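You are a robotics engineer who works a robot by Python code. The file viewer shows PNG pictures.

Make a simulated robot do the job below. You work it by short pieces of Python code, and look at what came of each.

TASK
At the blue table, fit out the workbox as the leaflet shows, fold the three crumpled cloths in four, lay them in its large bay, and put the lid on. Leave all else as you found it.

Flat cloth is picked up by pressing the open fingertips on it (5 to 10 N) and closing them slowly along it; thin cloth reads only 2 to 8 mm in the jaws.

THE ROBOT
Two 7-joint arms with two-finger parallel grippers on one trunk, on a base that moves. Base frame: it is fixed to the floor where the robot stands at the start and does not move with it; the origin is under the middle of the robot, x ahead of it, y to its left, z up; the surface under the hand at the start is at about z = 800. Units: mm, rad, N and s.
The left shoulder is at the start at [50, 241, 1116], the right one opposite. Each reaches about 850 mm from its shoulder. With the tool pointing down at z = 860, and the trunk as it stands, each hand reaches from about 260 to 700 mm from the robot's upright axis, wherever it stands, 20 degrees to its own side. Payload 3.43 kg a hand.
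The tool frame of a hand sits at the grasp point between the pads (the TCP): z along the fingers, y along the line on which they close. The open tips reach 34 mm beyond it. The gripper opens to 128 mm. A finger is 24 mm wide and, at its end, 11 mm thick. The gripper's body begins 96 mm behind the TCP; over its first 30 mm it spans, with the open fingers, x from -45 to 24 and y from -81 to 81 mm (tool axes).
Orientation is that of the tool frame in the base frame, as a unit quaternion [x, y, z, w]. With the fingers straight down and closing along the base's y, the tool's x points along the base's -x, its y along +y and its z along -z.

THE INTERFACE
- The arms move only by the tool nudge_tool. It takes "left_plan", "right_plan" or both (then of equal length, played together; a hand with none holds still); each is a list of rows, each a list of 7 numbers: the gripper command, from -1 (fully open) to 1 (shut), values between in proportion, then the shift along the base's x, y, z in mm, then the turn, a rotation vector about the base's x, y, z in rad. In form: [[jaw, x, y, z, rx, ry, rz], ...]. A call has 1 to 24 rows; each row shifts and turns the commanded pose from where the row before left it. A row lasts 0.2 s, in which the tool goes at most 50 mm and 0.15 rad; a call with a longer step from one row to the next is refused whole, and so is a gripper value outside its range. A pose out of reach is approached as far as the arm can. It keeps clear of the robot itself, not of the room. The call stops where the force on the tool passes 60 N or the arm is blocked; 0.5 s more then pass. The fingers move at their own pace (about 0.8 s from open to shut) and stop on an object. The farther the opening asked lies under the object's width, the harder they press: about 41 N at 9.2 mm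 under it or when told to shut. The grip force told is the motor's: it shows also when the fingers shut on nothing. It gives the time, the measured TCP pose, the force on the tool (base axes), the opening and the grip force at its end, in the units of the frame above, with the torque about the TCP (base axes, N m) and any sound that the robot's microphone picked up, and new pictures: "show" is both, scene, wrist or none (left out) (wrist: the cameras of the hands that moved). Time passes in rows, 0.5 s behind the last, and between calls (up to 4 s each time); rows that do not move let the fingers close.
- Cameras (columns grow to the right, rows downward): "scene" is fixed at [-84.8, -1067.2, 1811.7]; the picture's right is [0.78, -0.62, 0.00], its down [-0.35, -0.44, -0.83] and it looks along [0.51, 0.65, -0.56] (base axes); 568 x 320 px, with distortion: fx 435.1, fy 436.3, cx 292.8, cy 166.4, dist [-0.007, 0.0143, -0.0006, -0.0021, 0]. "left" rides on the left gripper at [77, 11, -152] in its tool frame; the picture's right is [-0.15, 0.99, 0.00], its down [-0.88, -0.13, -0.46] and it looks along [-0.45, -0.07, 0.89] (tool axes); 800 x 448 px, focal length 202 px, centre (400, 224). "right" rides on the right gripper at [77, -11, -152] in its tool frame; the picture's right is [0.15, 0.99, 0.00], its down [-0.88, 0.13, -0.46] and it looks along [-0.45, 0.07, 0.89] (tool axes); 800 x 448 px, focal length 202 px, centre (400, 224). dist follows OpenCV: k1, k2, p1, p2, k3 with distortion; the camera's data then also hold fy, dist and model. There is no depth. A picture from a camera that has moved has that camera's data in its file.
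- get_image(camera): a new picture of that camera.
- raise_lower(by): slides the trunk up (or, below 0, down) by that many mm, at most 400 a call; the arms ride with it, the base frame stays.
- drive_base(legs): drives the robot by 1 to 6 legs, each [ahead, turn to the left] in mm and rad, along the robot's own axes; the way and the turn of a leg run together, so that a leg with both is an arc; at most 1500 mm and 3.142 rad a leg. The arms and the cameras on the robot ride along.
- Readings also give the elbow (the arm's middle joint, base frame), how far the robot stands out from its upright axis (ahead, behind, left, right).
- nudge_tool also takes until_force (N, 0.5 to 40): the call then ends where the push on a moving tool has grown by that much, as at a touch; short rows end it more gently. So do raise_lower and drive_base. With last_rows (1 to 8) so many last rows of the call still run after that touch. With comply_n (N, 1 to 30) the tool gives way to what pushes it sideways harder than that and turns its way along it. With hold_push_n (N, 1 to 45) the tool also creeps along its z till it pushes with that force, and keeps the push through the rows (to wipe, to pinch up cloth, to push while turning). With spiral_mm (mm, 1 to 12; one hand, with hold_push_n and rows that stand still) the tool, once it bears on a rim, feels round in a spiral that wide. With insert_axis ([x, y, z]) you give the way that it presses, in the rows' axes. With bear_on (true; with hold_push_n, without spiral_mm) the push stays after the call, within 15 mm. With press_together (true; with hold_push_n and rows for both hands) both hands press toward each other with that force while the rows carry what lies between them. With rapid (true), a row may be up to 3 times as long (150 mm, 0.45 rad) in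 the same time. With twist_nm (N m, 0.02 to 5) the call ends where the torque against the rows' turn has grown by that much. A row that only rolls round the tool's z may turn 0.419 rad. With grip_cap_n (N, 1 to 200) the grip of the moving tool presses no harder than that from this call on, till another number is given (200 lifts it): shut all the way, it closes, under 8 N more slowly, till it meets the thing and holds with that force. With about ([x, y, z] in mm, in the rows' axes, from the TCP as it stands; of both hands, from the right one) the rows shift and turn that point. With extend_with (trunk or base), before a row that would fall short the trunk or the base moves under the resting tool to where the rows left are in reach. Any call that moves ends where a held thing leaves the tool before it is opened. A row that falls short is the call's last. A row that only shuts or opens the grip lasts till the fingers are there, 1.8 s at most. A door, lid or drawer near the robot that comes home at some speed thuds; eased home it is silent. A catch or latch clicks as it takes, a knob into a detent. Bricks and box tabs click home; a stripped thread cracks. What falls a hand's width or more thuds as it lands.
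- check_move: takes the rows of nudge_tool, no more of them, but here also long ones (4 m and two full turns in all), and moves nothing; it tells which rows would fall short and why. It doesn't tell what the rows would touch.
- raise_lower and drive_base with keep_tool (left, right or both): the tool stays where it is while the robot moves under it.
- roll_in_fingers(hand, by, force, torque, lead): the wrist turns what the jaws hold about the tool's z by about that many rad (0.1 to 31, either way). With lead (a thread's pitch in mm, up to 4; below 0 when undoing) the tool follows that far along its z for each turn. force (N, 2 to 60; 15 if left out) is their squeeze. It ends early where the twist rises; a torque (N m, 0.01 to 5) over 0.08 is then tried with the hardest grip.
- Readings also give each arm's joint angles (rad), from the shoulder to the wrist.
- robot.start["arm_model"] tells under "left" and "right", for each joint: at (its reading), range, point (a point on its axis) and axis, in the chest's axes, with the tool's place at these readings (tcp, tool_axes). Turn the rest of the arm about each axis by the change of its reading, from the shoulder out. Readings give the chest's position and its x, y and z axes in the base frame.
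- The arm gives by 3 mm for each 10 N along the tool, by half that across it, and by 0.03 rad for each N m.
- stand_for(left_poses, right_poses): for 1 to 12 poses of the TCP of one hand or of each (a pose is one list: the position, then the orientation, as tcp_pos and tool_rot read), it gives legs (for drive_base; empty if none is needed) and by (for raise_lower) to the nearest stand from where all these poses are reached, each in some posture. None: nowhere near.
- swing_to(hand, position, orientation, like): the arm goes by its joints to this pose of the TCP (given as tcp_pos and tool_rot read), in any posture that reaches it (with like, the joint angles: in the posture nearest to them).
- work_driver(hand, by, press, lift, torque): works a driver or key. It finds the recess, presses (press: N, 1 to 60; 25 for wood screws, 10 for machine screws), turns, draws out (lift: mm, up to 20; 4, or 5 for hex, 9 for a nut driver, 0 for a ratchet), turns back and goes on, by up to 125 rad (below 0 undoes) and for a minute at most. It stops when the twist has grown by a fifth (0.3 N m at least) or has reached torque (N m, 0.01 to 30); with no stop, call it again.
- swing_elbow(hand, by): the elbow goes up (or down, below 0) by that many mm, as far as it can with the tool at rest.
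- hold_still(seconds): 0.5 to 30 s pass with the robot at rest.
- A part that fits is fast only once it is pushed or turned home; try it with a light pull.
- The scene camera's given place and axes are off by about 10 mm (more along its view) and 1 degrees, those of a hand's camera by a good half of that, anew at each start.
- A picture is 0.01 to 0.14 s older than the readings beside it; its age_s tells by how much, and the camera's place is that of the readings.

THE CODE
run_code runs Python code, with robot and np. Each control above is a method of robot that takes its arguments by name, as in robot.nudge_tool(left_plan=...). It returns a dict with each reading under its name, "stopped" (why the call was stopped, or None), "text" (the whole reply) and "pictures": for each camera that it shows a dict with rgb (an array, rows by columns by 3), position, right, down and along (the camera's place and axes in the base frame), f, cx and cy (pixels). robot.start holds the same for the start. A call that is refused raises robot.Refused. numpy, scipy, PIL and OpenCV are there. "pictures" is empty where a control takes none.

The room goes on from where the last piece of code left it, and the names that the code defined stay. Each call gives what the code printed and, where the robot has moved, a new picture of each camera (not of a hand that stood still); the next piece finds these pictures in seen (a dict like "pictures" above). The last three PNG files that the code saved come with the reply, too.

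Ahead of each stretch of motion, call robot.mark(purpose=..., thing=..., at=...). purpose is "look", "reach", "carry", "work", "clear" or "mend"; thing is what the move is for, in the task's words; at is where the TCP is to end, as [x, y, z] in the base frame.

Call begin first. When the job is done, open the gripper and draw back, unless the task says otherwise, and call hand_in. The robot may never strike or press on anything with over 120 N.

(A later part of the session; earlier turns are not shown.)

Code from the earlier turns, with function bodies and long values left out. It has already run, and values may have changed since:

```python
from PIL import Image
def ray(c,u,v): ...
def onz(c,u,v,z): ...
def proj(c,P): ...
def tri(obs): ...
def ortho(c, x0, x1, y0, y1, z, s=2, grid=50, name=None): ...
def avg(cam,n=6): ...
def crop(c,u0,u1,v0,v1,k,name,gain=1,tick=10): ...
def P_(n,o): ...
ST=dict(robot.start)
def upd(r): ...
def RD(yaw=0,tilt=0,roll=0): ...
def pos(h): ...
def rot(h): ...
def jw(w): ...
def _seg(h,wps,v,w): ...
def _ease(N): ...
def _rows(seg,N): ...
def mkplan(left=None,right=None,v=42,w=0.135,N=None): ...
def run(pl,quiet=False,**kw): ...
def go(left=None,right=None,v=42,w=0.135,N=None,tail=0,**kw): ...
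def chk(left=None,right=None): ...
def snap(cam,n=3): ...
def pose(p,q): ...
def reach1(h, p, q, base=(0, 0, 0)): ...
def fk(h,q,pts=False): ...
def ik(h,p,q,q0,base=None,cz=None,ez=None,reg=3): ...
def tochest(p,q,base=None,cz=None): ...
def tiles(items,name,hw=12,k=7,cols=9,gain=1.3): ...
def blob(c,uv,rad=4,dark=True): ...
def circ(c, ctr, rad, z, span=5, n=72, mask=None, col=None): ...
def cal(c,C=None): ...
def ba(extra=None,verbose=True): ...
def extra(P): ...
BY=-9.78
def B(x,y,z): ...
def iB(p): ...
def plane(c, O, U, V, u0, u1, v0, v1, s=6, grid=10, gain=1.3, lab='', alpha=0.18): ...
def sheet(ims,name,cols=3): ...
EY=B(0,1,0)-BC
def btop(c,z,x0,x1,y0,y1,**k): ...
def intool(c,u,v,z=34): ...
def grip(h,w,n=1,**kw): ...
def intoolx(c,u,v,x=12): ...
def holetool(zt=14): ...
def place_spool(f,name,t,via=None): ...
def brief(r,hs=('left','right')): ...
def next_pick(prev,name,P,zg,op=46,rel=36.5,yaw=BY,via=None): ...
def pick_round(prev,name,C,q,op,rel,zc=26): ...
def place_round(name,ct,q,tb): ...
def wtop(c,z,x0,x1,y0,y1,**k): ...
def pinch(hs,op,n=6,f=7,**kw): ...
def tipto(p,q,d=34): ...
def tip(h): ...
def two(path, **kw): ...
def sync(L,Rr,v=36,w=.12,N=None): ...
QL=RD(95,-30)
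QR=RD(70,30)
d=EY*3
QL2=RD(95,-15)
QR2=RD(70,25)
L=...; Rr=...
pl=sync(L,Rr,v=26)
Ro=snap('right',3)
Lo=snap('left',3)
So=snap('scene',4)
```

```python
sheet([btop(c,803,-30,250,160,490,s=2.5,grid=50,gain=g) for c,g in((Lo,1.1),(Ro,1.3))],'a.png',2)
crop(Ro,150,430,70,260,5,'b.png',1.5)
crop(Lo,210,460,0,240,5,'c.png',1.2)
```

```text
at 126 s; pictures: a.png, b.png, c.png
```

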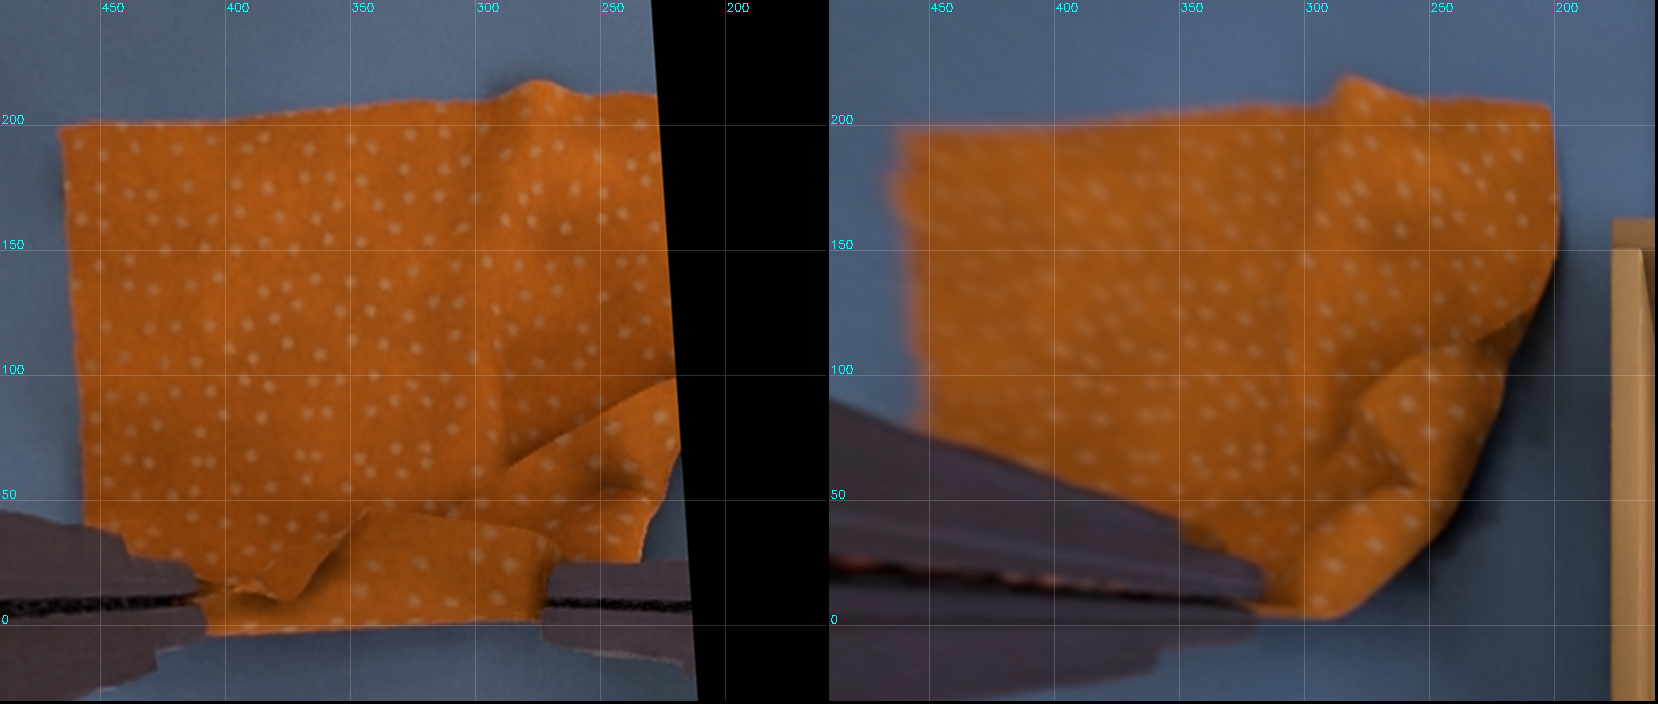

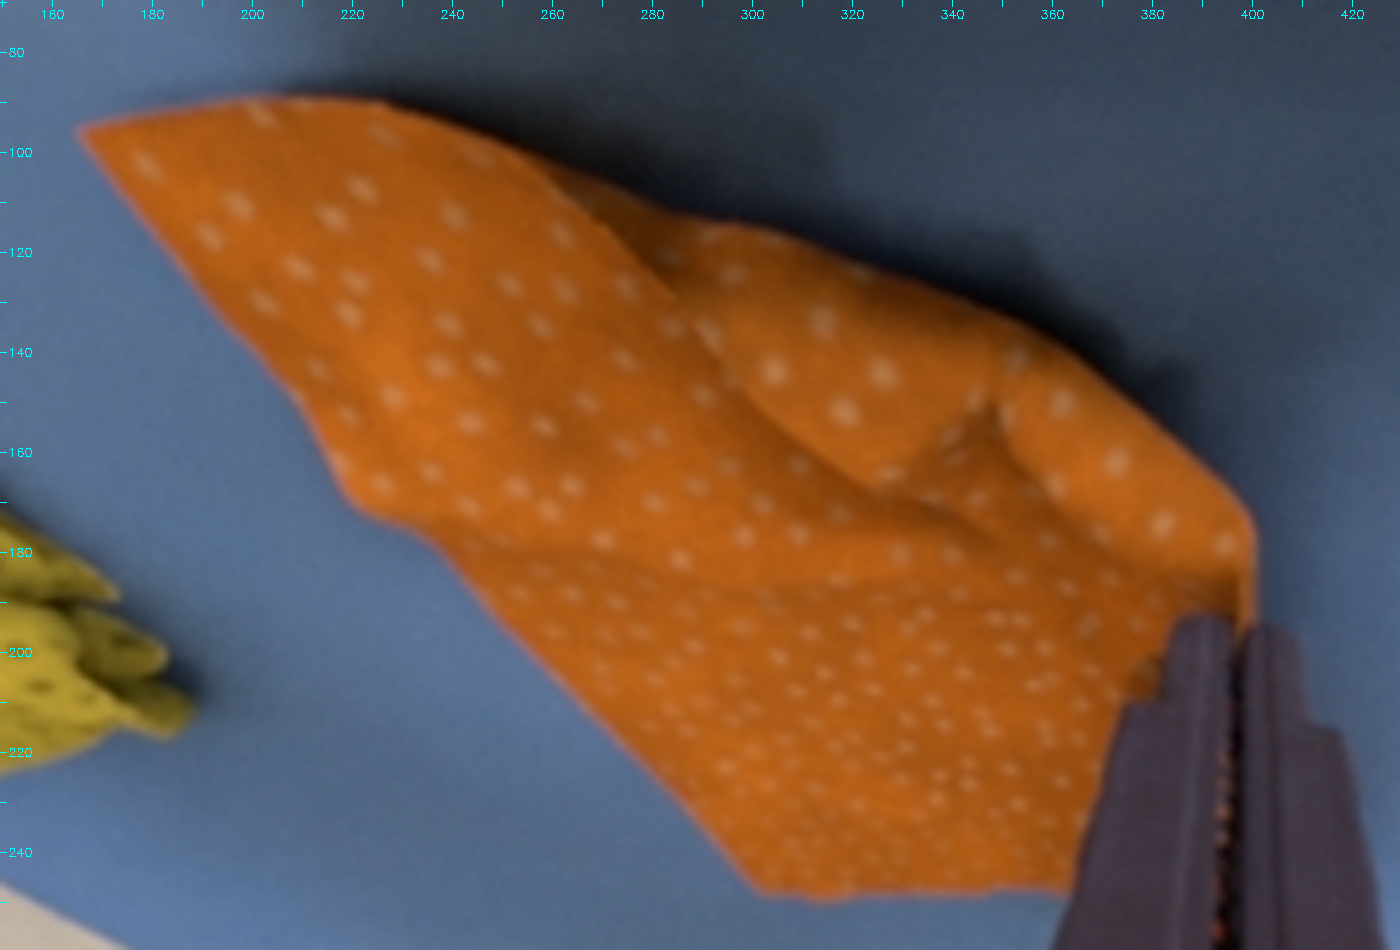

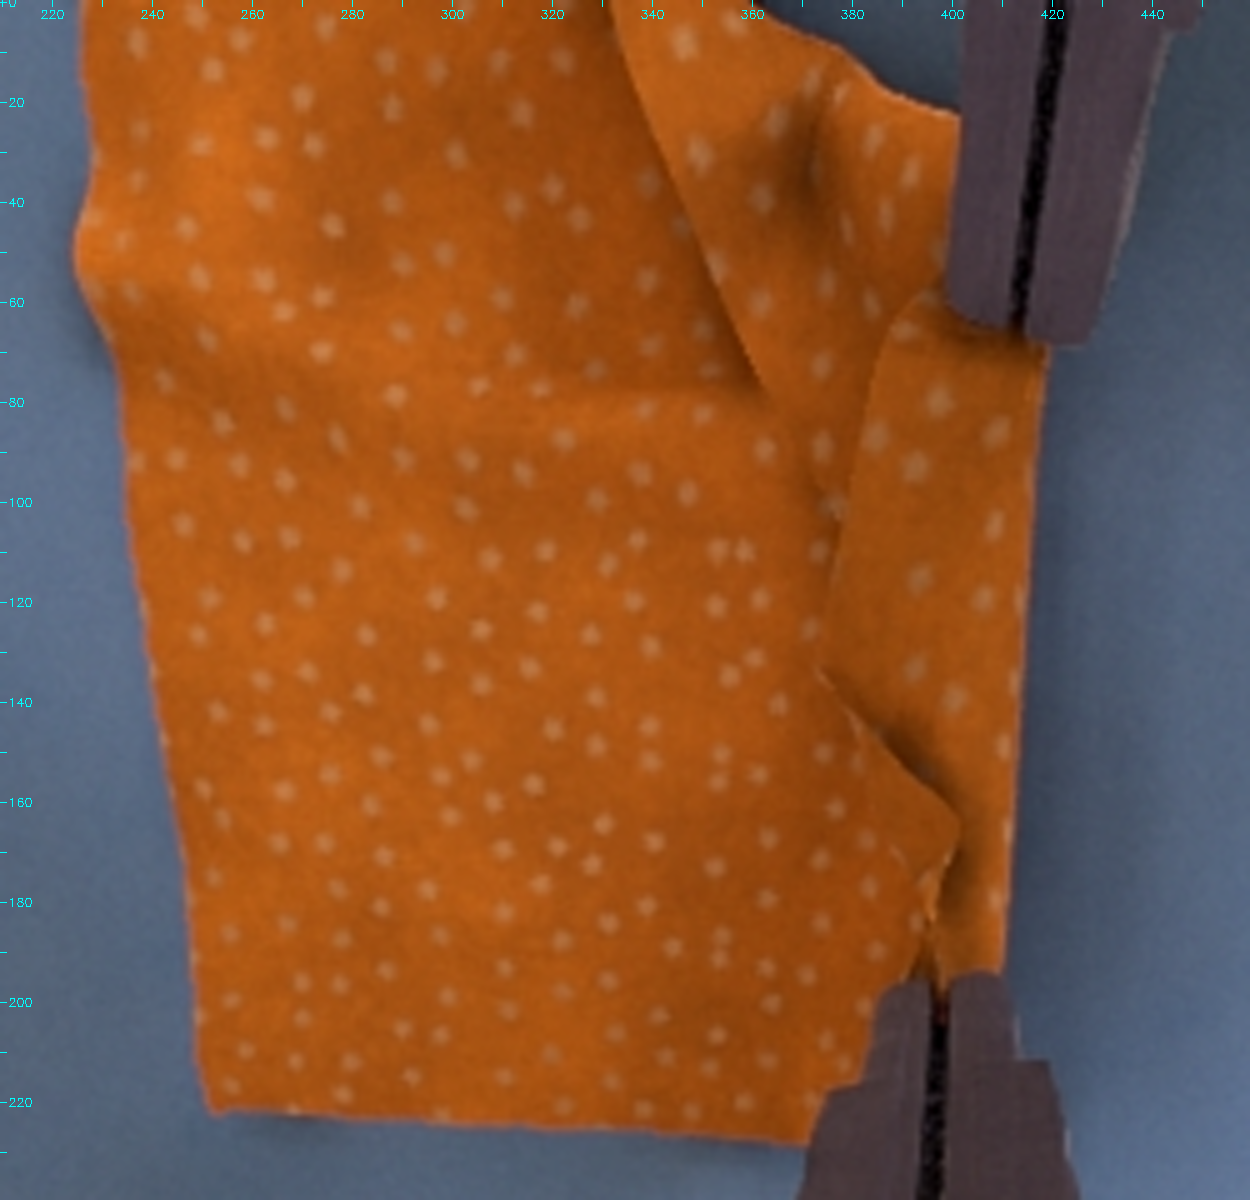

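```python
robot.mark(purpose='mend',thing='orange cloth, right pinch missed the corner',at=list(B(-15,255,930)))
L,Rr=two([((-18,352,818),64,RD(95,-12),RD(70,15))])
r=run(sync(L,Rr,v=20),quiet=True)
grip('right',30,quiet=True)
q=RD(75,10)
go(right=[(pos('right')+[-4,-8,35],None,30),(tipto(B(0,235,905),q),q,40)],v=28)
print(iB(ST['left_elbow']))
Ro=snap('right',3);Lo=snap('left',3);So=snap('scene',4)
sheet([btop(c,803,-90,250,160,490,s=2.5,grid=50,gain=g) for c,g in((Lo,1.1),(Ro,1.3))],'a.png',2)
crop(Ro,200,500,50,270,5,'b.png',1.5)
```

```text
right [421.1  45.5 938.2] ytr [75.3 10.   0.1] F [ 1.   1.  -0.6] open 39.6 grip 0.1 elb [ 499. -277. 1120.]
t 129.2 stopped:  
[-240.6  677.6 1143. ]
at 129 s; pictures: scene, right, left, a.png, b.png
```

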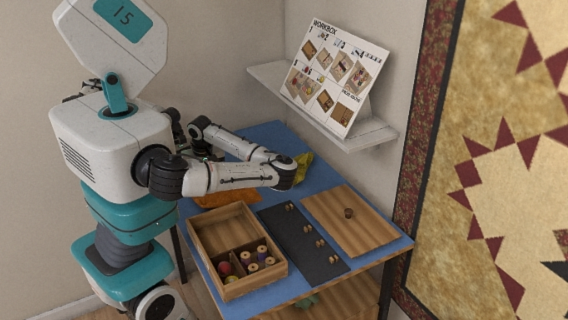

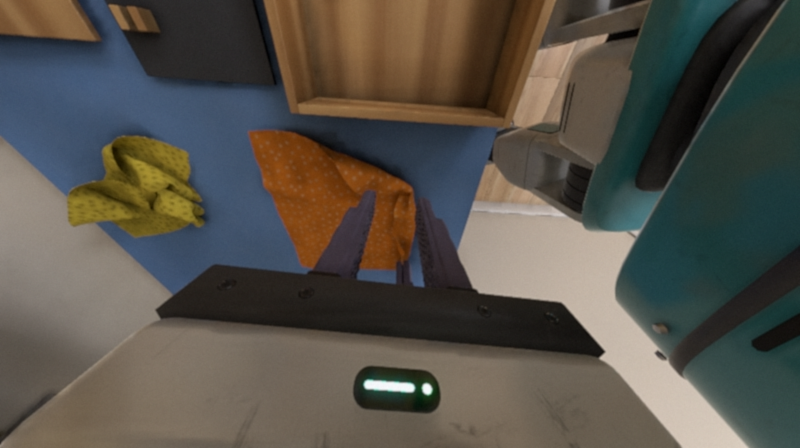

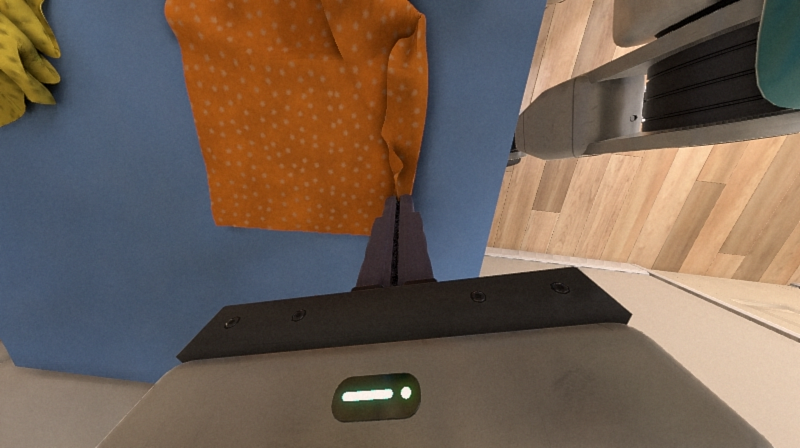

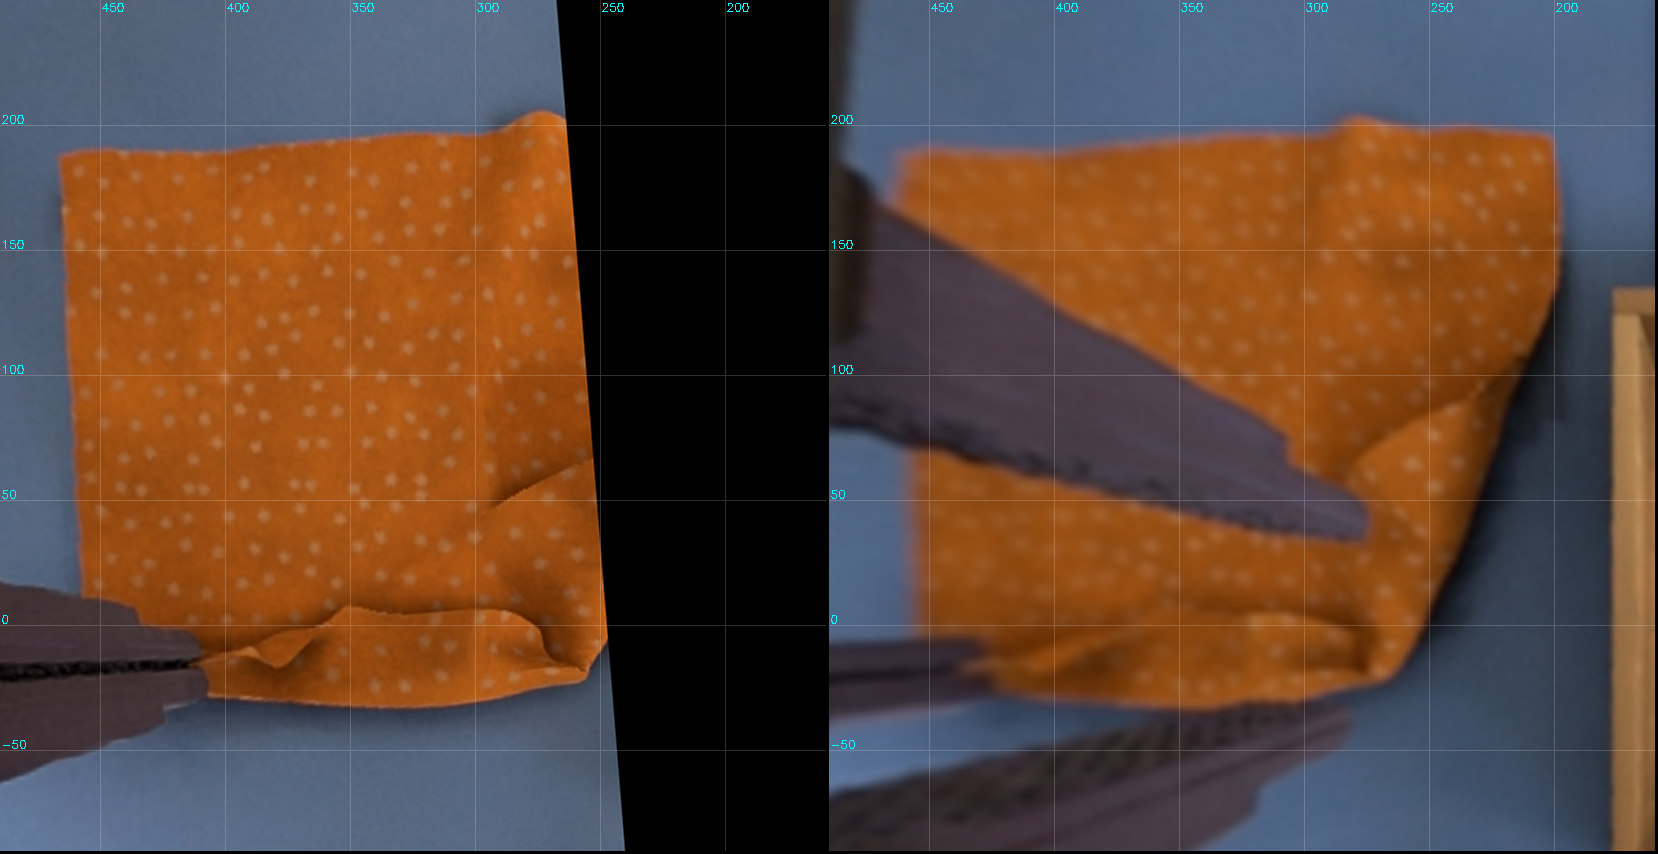

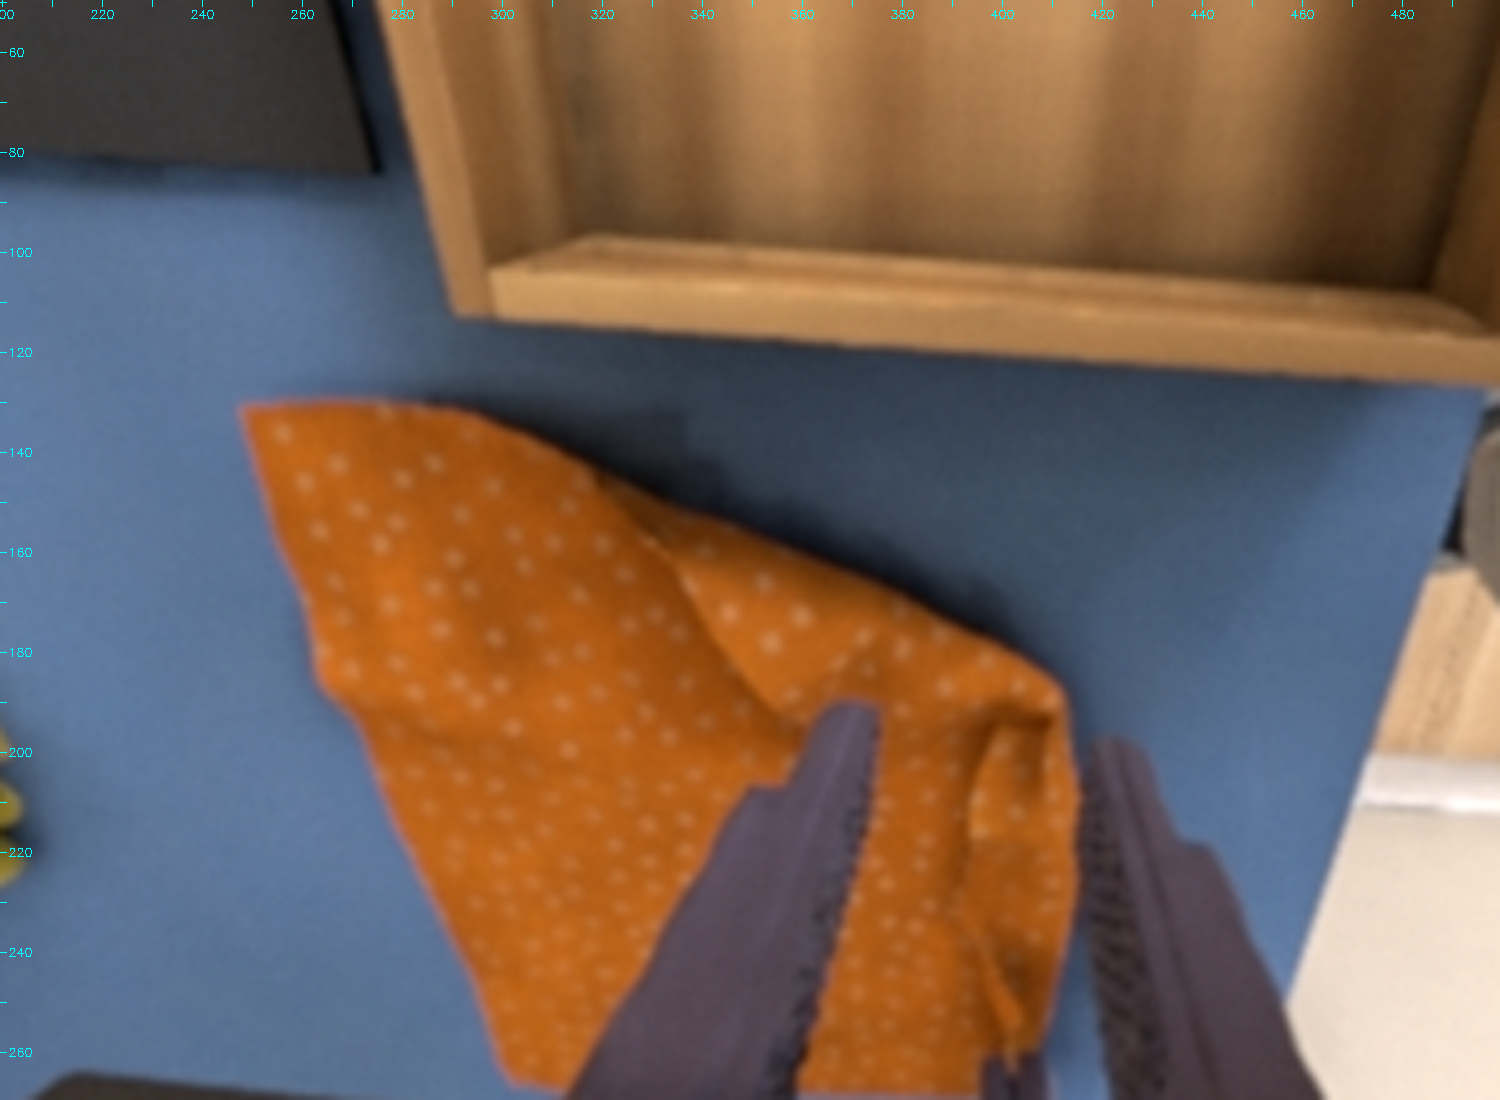

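```python
robot.mark(purpose='mend',thing='orange cloth, grip anew at the true corners',at=list(B(178,217,835)))
grip('left',30,quiet=True)
q=RD(82)
L=[(pos('left')+[-3,3,40],None,30),(B(150,447,900),q,34),(B(170,450,875),q,34)]
Rr=[(pos('right')+[25,-8,0],None,34),(B(160,219,905),q,34),(B(178,217,875),q,34)]
pl=sync(L,Rr,v=38);print(len(pl['left_plan']),robot.check_move(**pl)['text'])
r=run(pl)
Ro=snap('right',3);Lo=snap('left',3)
sheet([btop(c,803,-90,250,160,490,s=2.5,grid=50,gain=g) for c,g in((Lo,1.1),(Ro,1.3))],'a.png',2)
```

```text
9 every row is in reach
left [626.4 234.5 874.4] ytr [82.   0.1  0.3] F [-0.3  1.  -2. ] open 34.0 grip 0.0 elb [ 394.  418. 1154.]
right [594.7   4.  874.7] ytr [81.8  0.1 -0.1] F [0.5 0.8 0.5] open 33.7 grip 0.0 elb [ 499. -281. 1122.]
t 132.3 stopped:
at 132 s; pictures: scene, right, left, a.png
```

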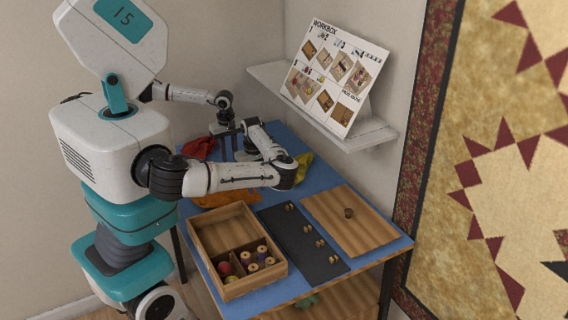

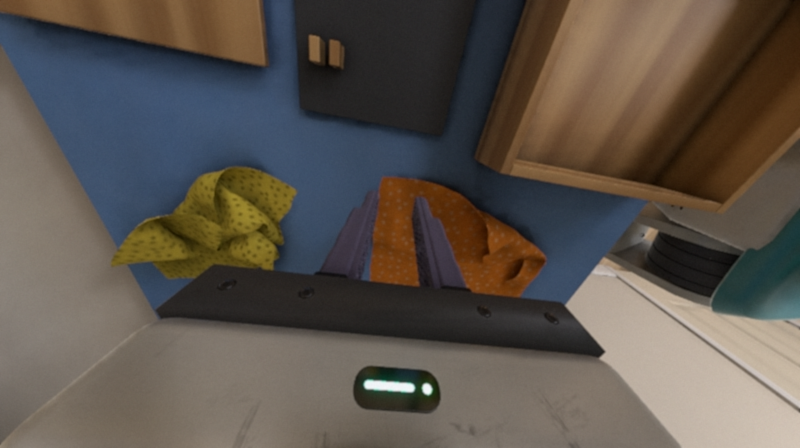

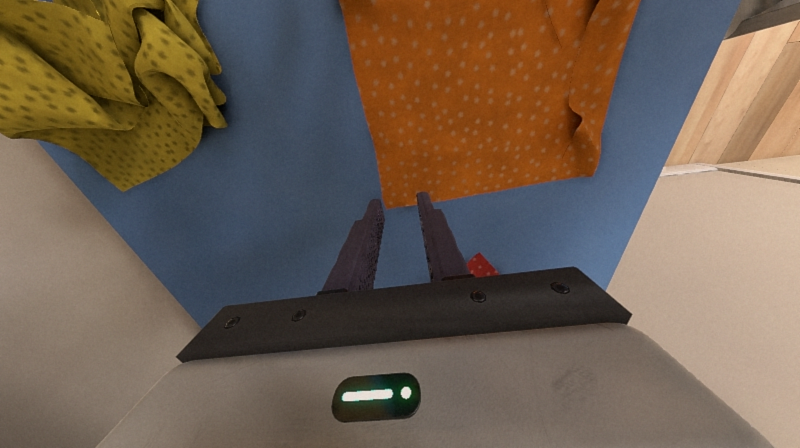

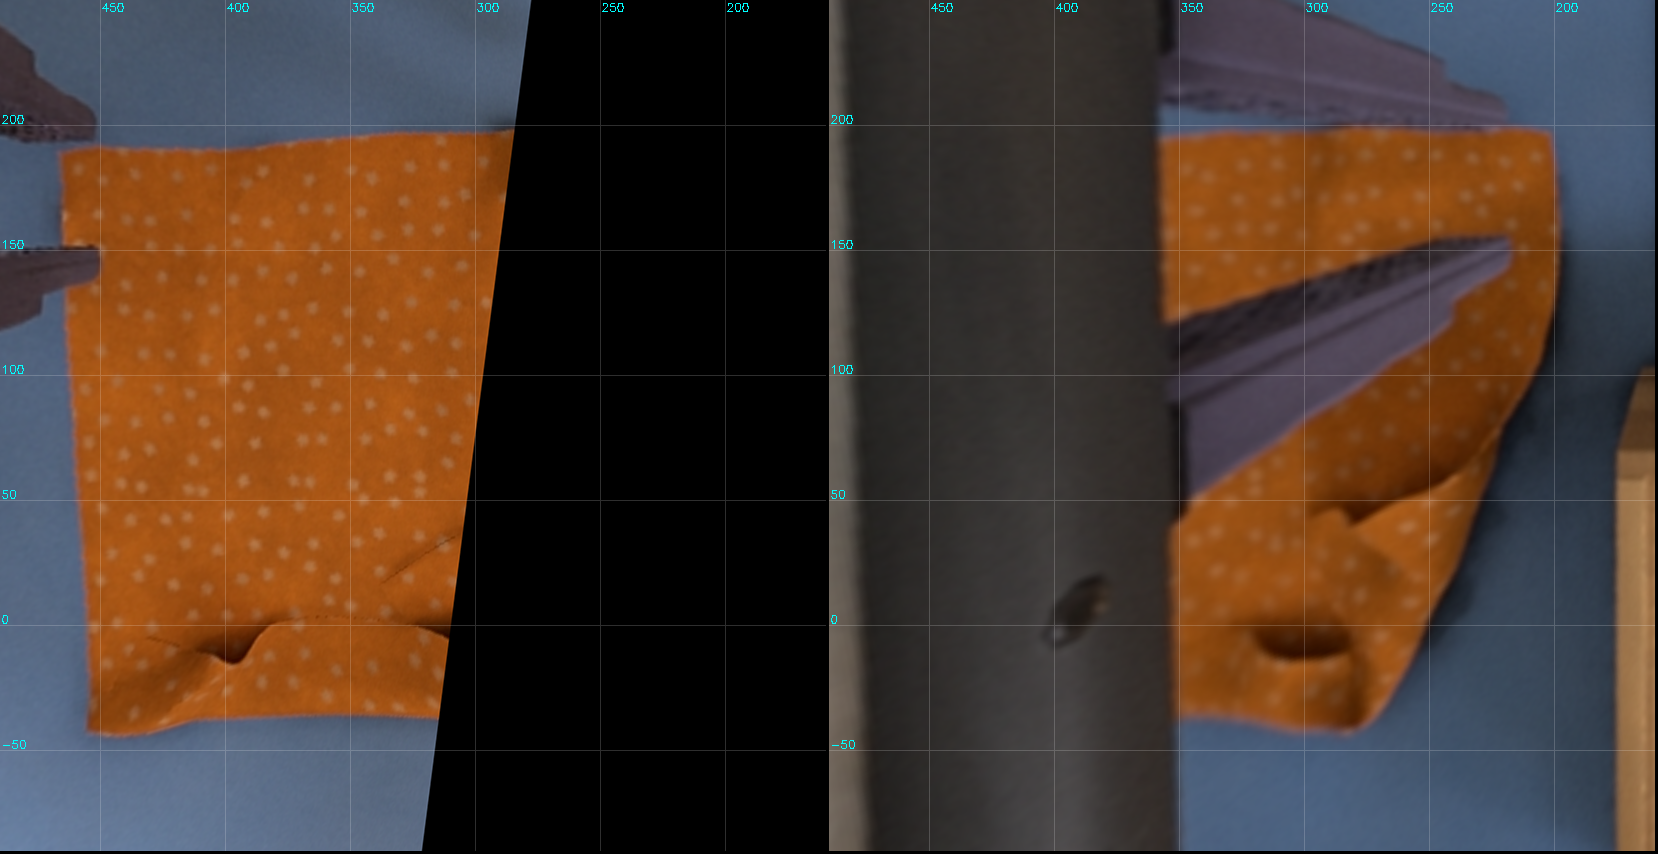

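```python
r=run(sync([(B(170,451,839),q,34)],[(B(178,216,839),q,34)],v=22),quiet=True)
r=pinch(['left','right'],34,n=5)
Ro=snap('right',3);Lo=snap('left',3)
sheet([crop(Ro,320,480,130,270,5,None,1.4),crop(Lo,320,480,130,270,5,None,1.2)],'a.png',2)
```

```text
left [625.9 235.1 835.2] ytr [82.  -0.1 -0.4] F [-0.9  1.6  6.6] open 0.0 grip 20.0 elb [ 392.  414. 1135.]
right [593.4   3.9 835. ] ytr [82.5  0.4 -0.1] F [-0.1  0.4  7.3] open 1.7 grip 35.5 elb [ 494. -279. 1106.]
t 140.2 stopped:
at 140 s; pictures: scene, right, left, a.png
```

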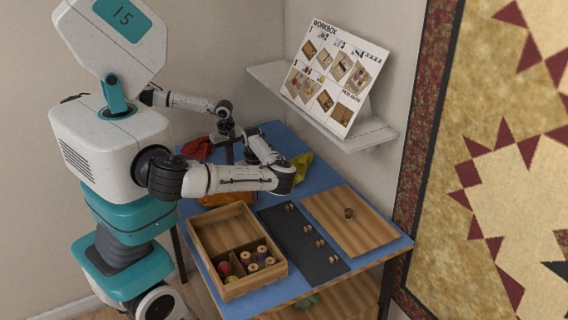

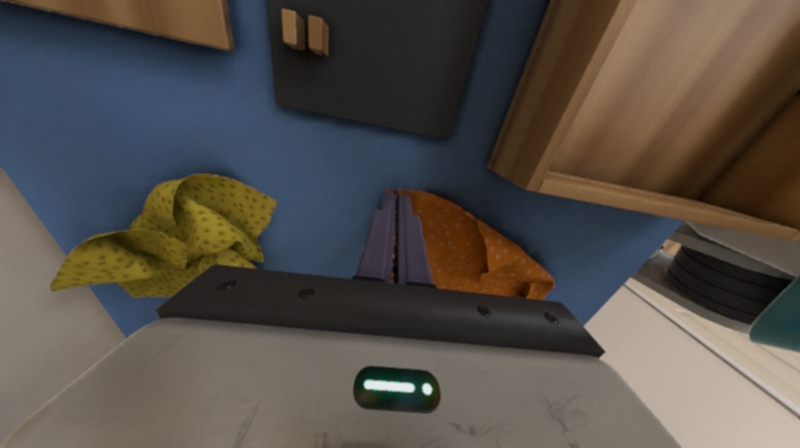

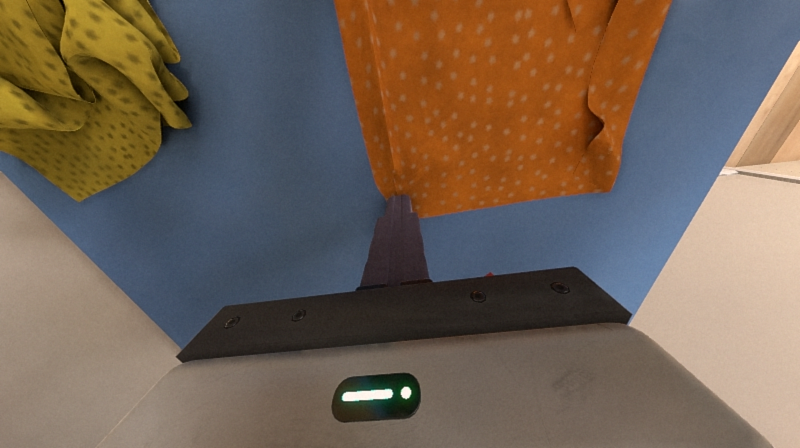

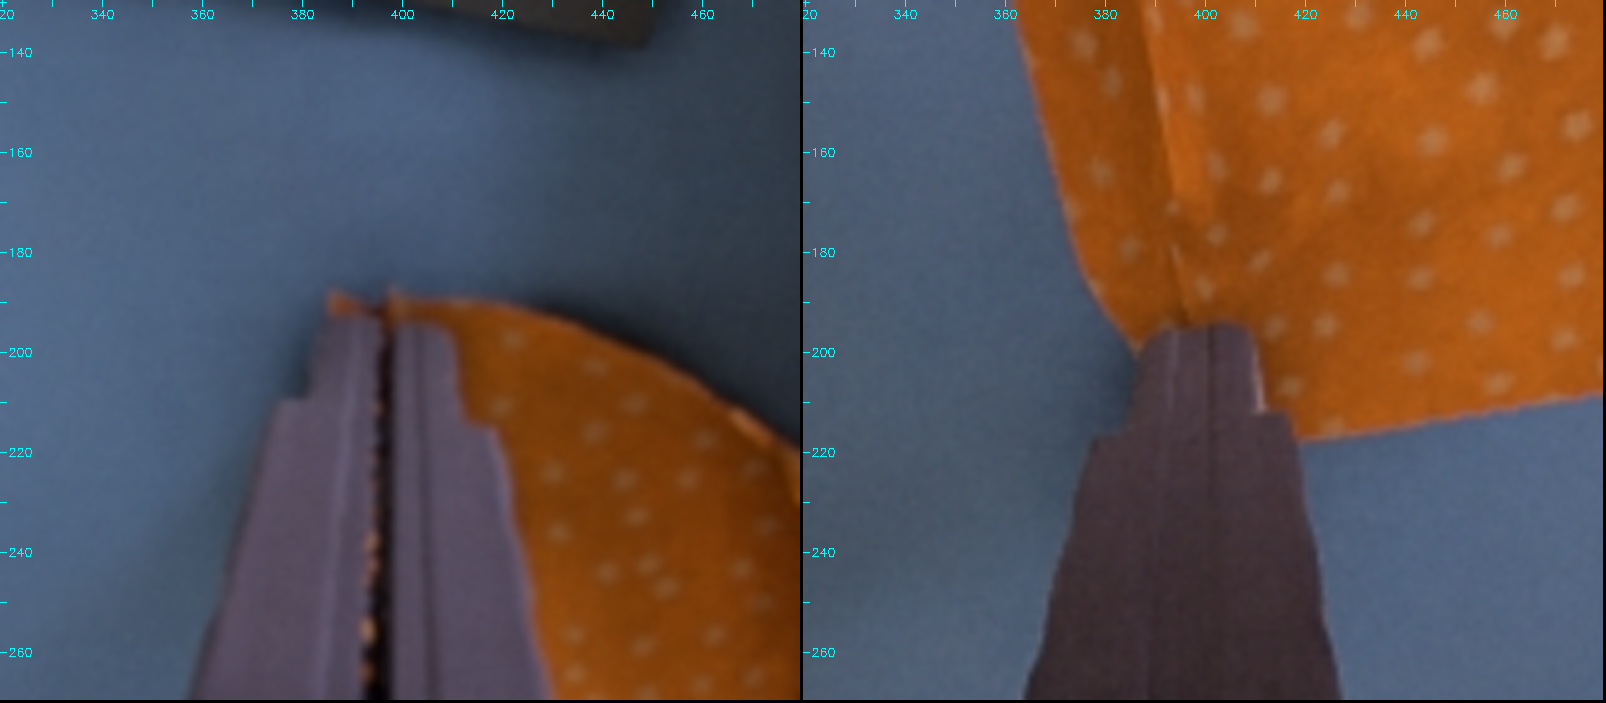

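```python
robot.mark(purpose='mend',thing='orange cloth, left pinch empty',at=list(B(163,449,835)))
go(left=[(pos('left')+[0,0,14],None,0),(B(163,449,856),q,44)],N=4)
Lo=snap('left',3)
Image.fromarray(btop(Lo,803,110,220,380,490,s=7,grid=10,gain=1.2)).save('a.png')
```

```text
left [618.4 235.4 851.8] ytr [82.1 -0.2 -0. ] F [ 0.4  0.8 -2.3] open 44.2 grip 0.1 elb [ 389.  421. 1143.]
t 141.6 stopped:
at 142 s; pictures: scene, left, a.png
```

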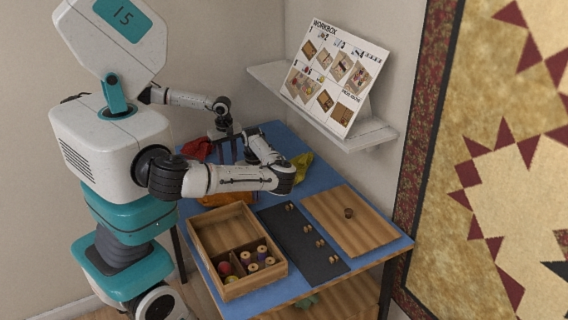

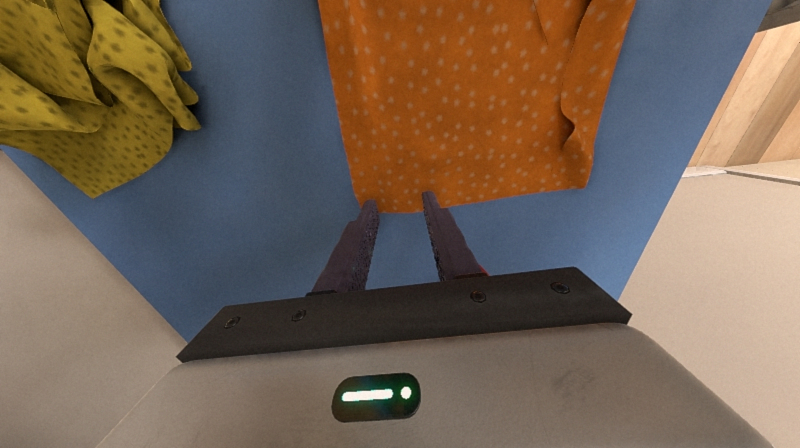

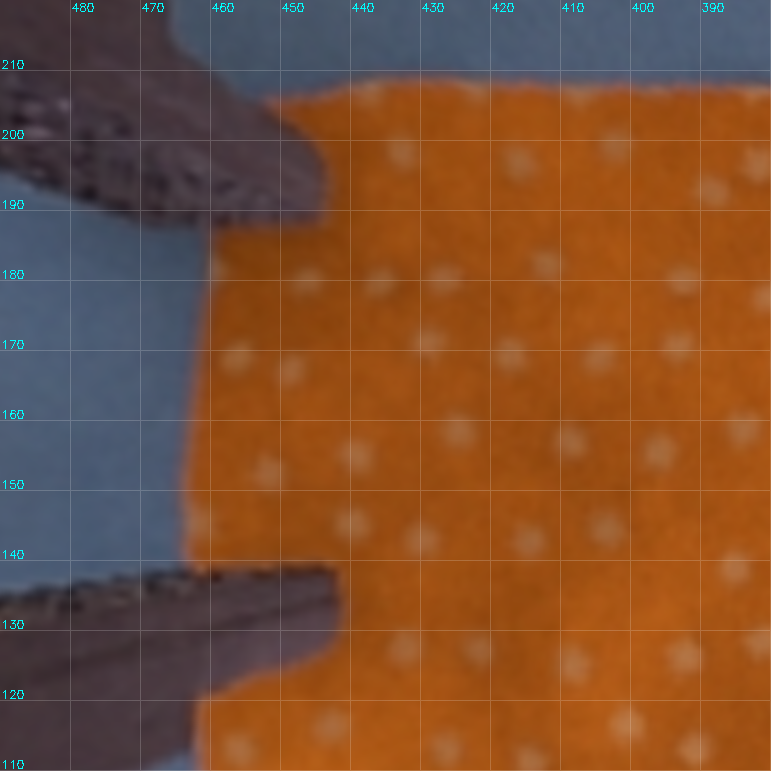

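```python
go(left=[(B(177,445,838),q,44)],N=3,quiet=True)
r=pinch(['left'],44,n=7)
Lo=snap('left',3)
crop(Lo,320,480,130,270,5,'a.png',1.2)
```

```text
left [632.4 228.7 835.2] ytr [81.7  0.1 -0.2] F [-0.7  0.9  8.8] open 1.7 grip 39.7 elb [ 397.  405. 1135.]
t 146.5 stopped:
at 147 s; pictures: scene, left, a.png
```

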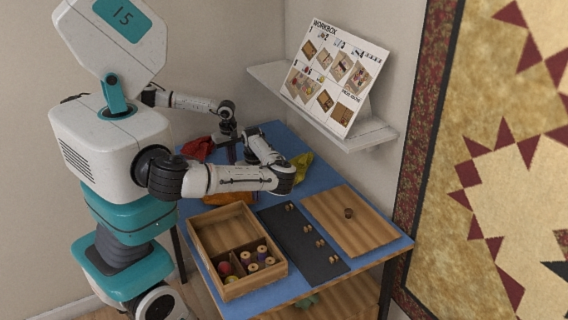

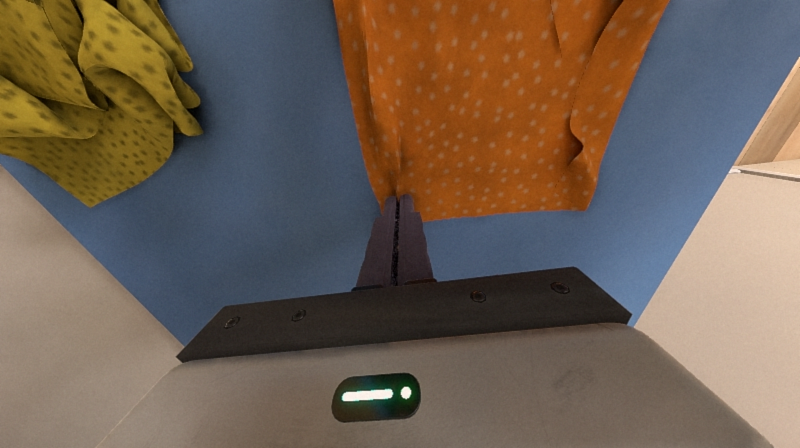

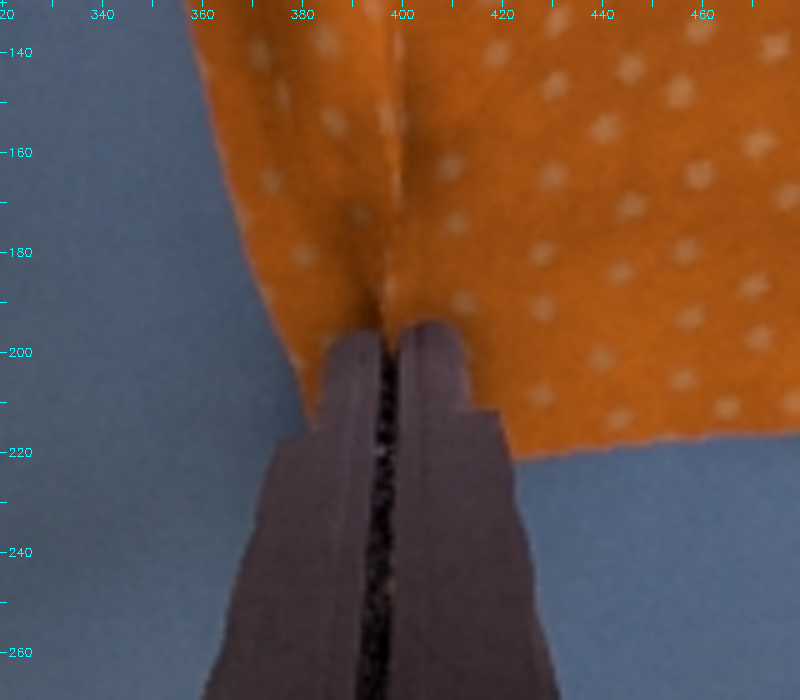

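```python
print(iB(tip('left')),iB(tip('right')))
for t in(0,10):
    QL=RD(BY+90,-t);QR=RD(BY+90,t)
    L,Rr=two([((175,333,850),115,RD(BY+90),RD(BY+90)),((185,340,980),115.5,QL,QR),((235,345,1075),116,QL,QR)])
    pl=sync(L,Rr,v=30);tx=robot.check_move(**pl)['text'];print(t,len(pl['left_plan']),tx)
    if 'every row' in tx: break
robot.mark(purpose='work',thing='orange cloth, shake out',at=list(Rr[-1][0]))
r=run(pl)
Ro=snap('right',1);Lo=snap('left',1);So=snap('scene',1)
sheet([crop(Ro,330,470,60,260,4,None,1.3),crop(Lo,330,470,0,240,4,None,1.1),crop(So,200,300,80,200,7,None,1.3)],'a.png',3)
```

```text
[177.6 445.  801.2] [177.2 217.  801. ]
0 12 every row is in reach
left [ 691.   235.4 1104.6] ytr [80.3 -0.   0.2] F [ 0.5  0.7 -2.1] open 1.7 grip 39.8 elb [ 425.  353. 1267.]
right [ 652.3    5.7 1105.8] ytr [80.1 -0.6 -0.1] F [0.6 0.7 1. ] open 1.7 grip 36.1 elb [ 510. -246. 1264.]
t 149.4 stopped:
at 150 s; pictures: scene, right, left
```

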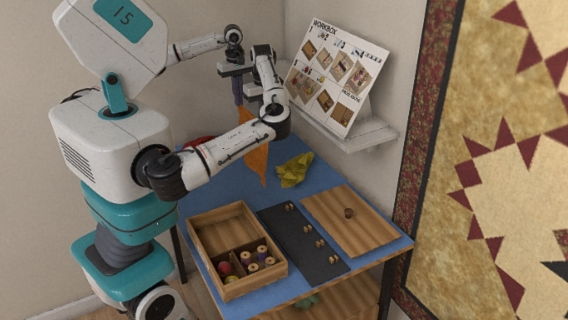

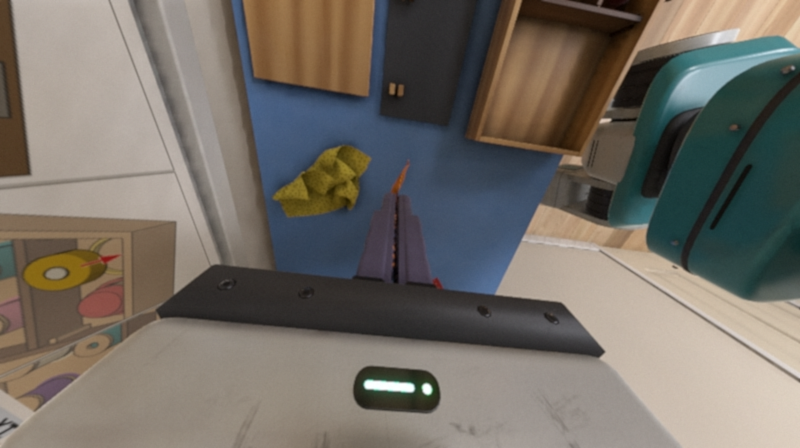

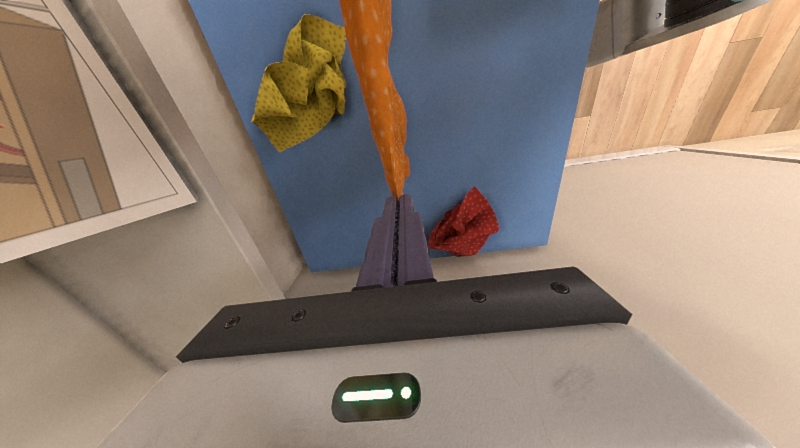

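```python
Q0=RD(BY+90)
L,Rr=two([((240,345,1055),116,Q0,Q0),((222,345,1030),116,Q0,Q0),((30,345,880),116,Q0,Q0)])
pl=sync(L,Rr,v=24);print(len(pl['left_plan']),robot.check_move(**pl)['text'])
robot.mark(purpose='work',thing='orange cloth, first fold',at=list(Rr[-1][0]))
r=run(pl)
print(iB(ST['left_elbow']),iB(tip('left')),iB(tip('right')))
Ro=snap('right',3);Lo=snap('left',3);So=snap('scene',4)
sheet([btop(c,802,-40,280,180,510,s=2.5,grid=50,gain=g) for c,g in((Lo,1.1),(Ro,1.3))],'d.png',3)
```

```text
14 every row is in reach
left [490.2 269.4 913.6] ytr [80.3 -0.1  0.1] F [ 1.   1.6 -1.1] open 1.7 grip 39.5 elb [ 309.  508. 1173.]
right [450.6  40.1 913.8] ytr [80.1  0.2  0. ] F [ 0.3 -0.8  1. ] open 1.7 grip 35.9 elb [ 511. -255. 1160.]
t 154.8 stopped:  
[-188.7  665.3 1173. ] [ 30.3 460.9 879.6] [ 30.3 228.3 879.8]
at 156 s; pictures: scene, right, left, d.png
```

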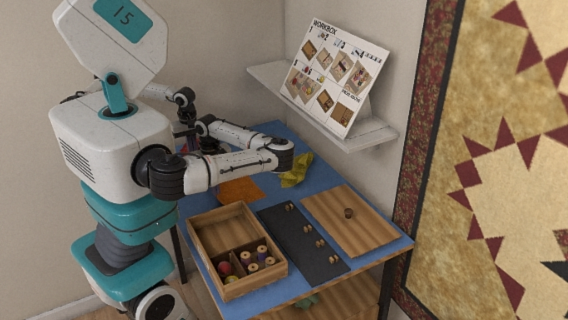

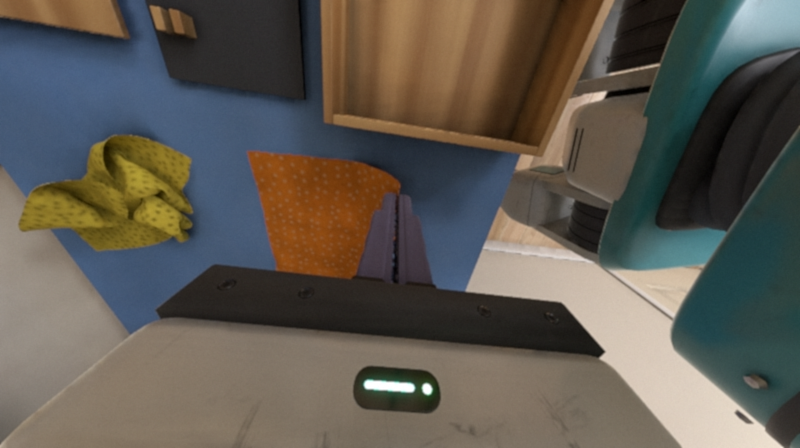

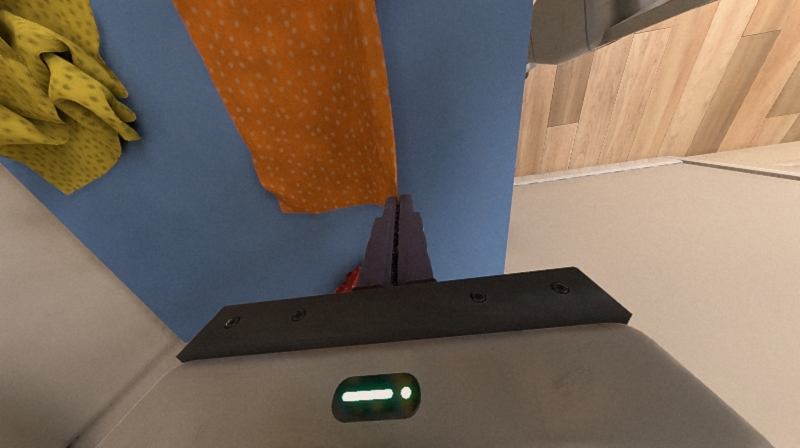

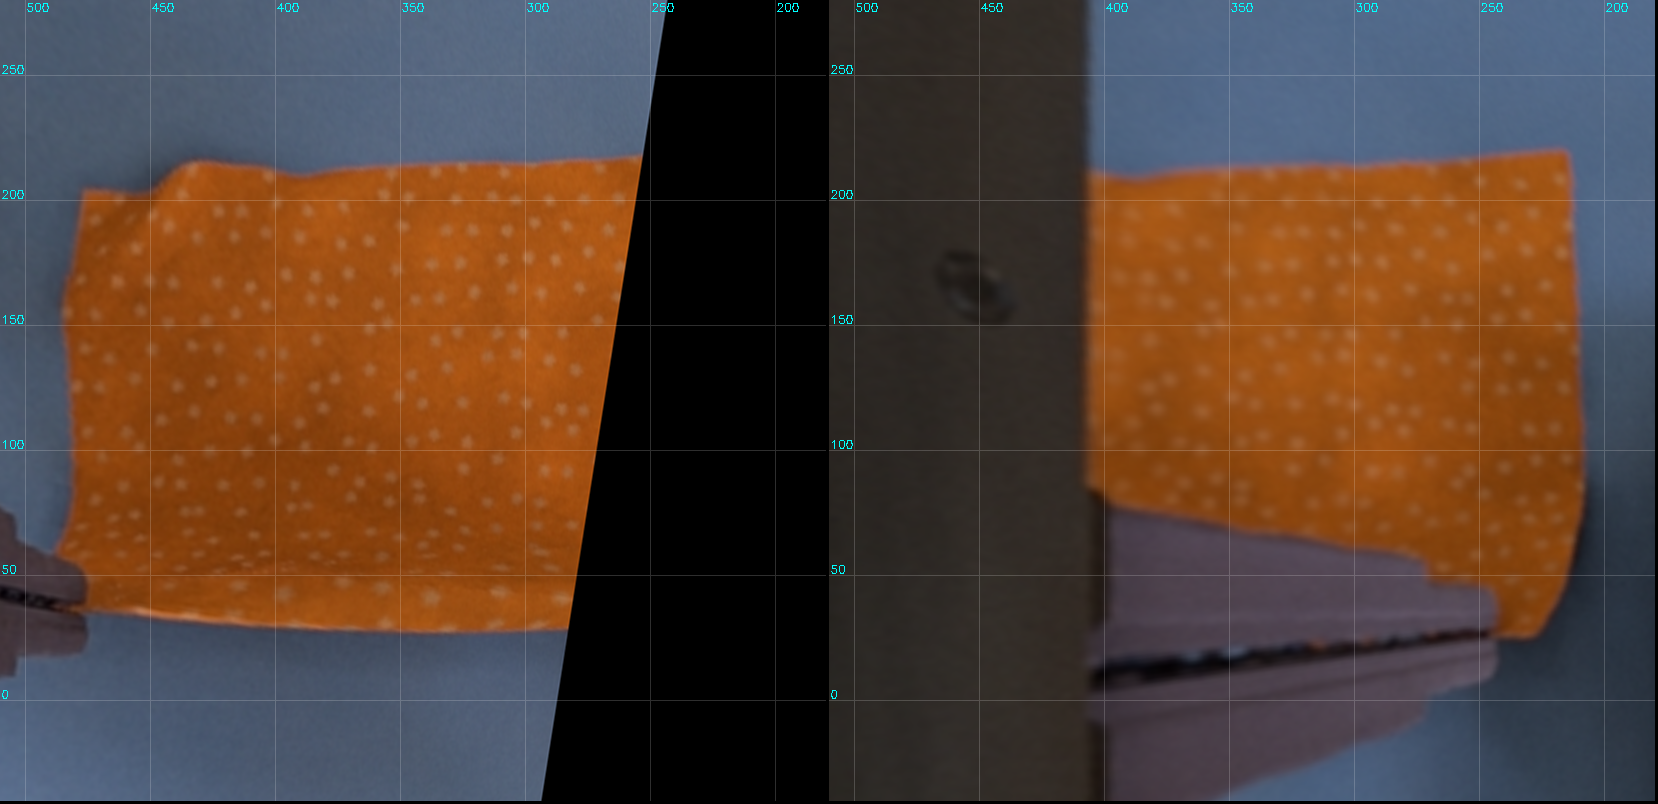

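```python
Q1=RD(BY+93)
pts=[(55,888,0),(105,885,.3),(150,858,.8),(174,826,1)]
L=[(tipto(B(x-9*k,461,z),Q1),Q1) for x,z,k in pts];Rr=[(tipto(B(x+9*k,228.5,z),Q1),Q1) for x,z,k in pts]
robot.mark(purpose='work',thing='orange cloth, first fold',at=list(Rr[-1][0]))
r=run(sync(L,Rr,v=22))
Ro=snap('right',3);Lo=snap('left',3);So=snap('scene',4)
sheet([btop(c,803,40,260,180,510,s=2.5,grid=50,gain=g) for c,g in((Lo,1.1),(Ro,1.3))]+[crop(Lo,330,530,90,260,4,None,1.2),crop(Ro,330,530,130,300,4,None,1.4)],'e.png',2)
```

```text
left [623.3 246.6 860.1] ytr [82.7 -0.1  0.1] F [ 0.3  0.4 -1.8] open 1.7 grip 39.8 elb [ 387.  425. 1145.]
right [601.4  15.2 859.4] ytr [83.  -0.1 -0.1] F [ 0.  -0.4  1.7] open 1.7 grip 36.0 elb [ 507. -266. 1145.]
t 158.2 stopped:
at 158 s; pictures: scene, right, left, e.png
```

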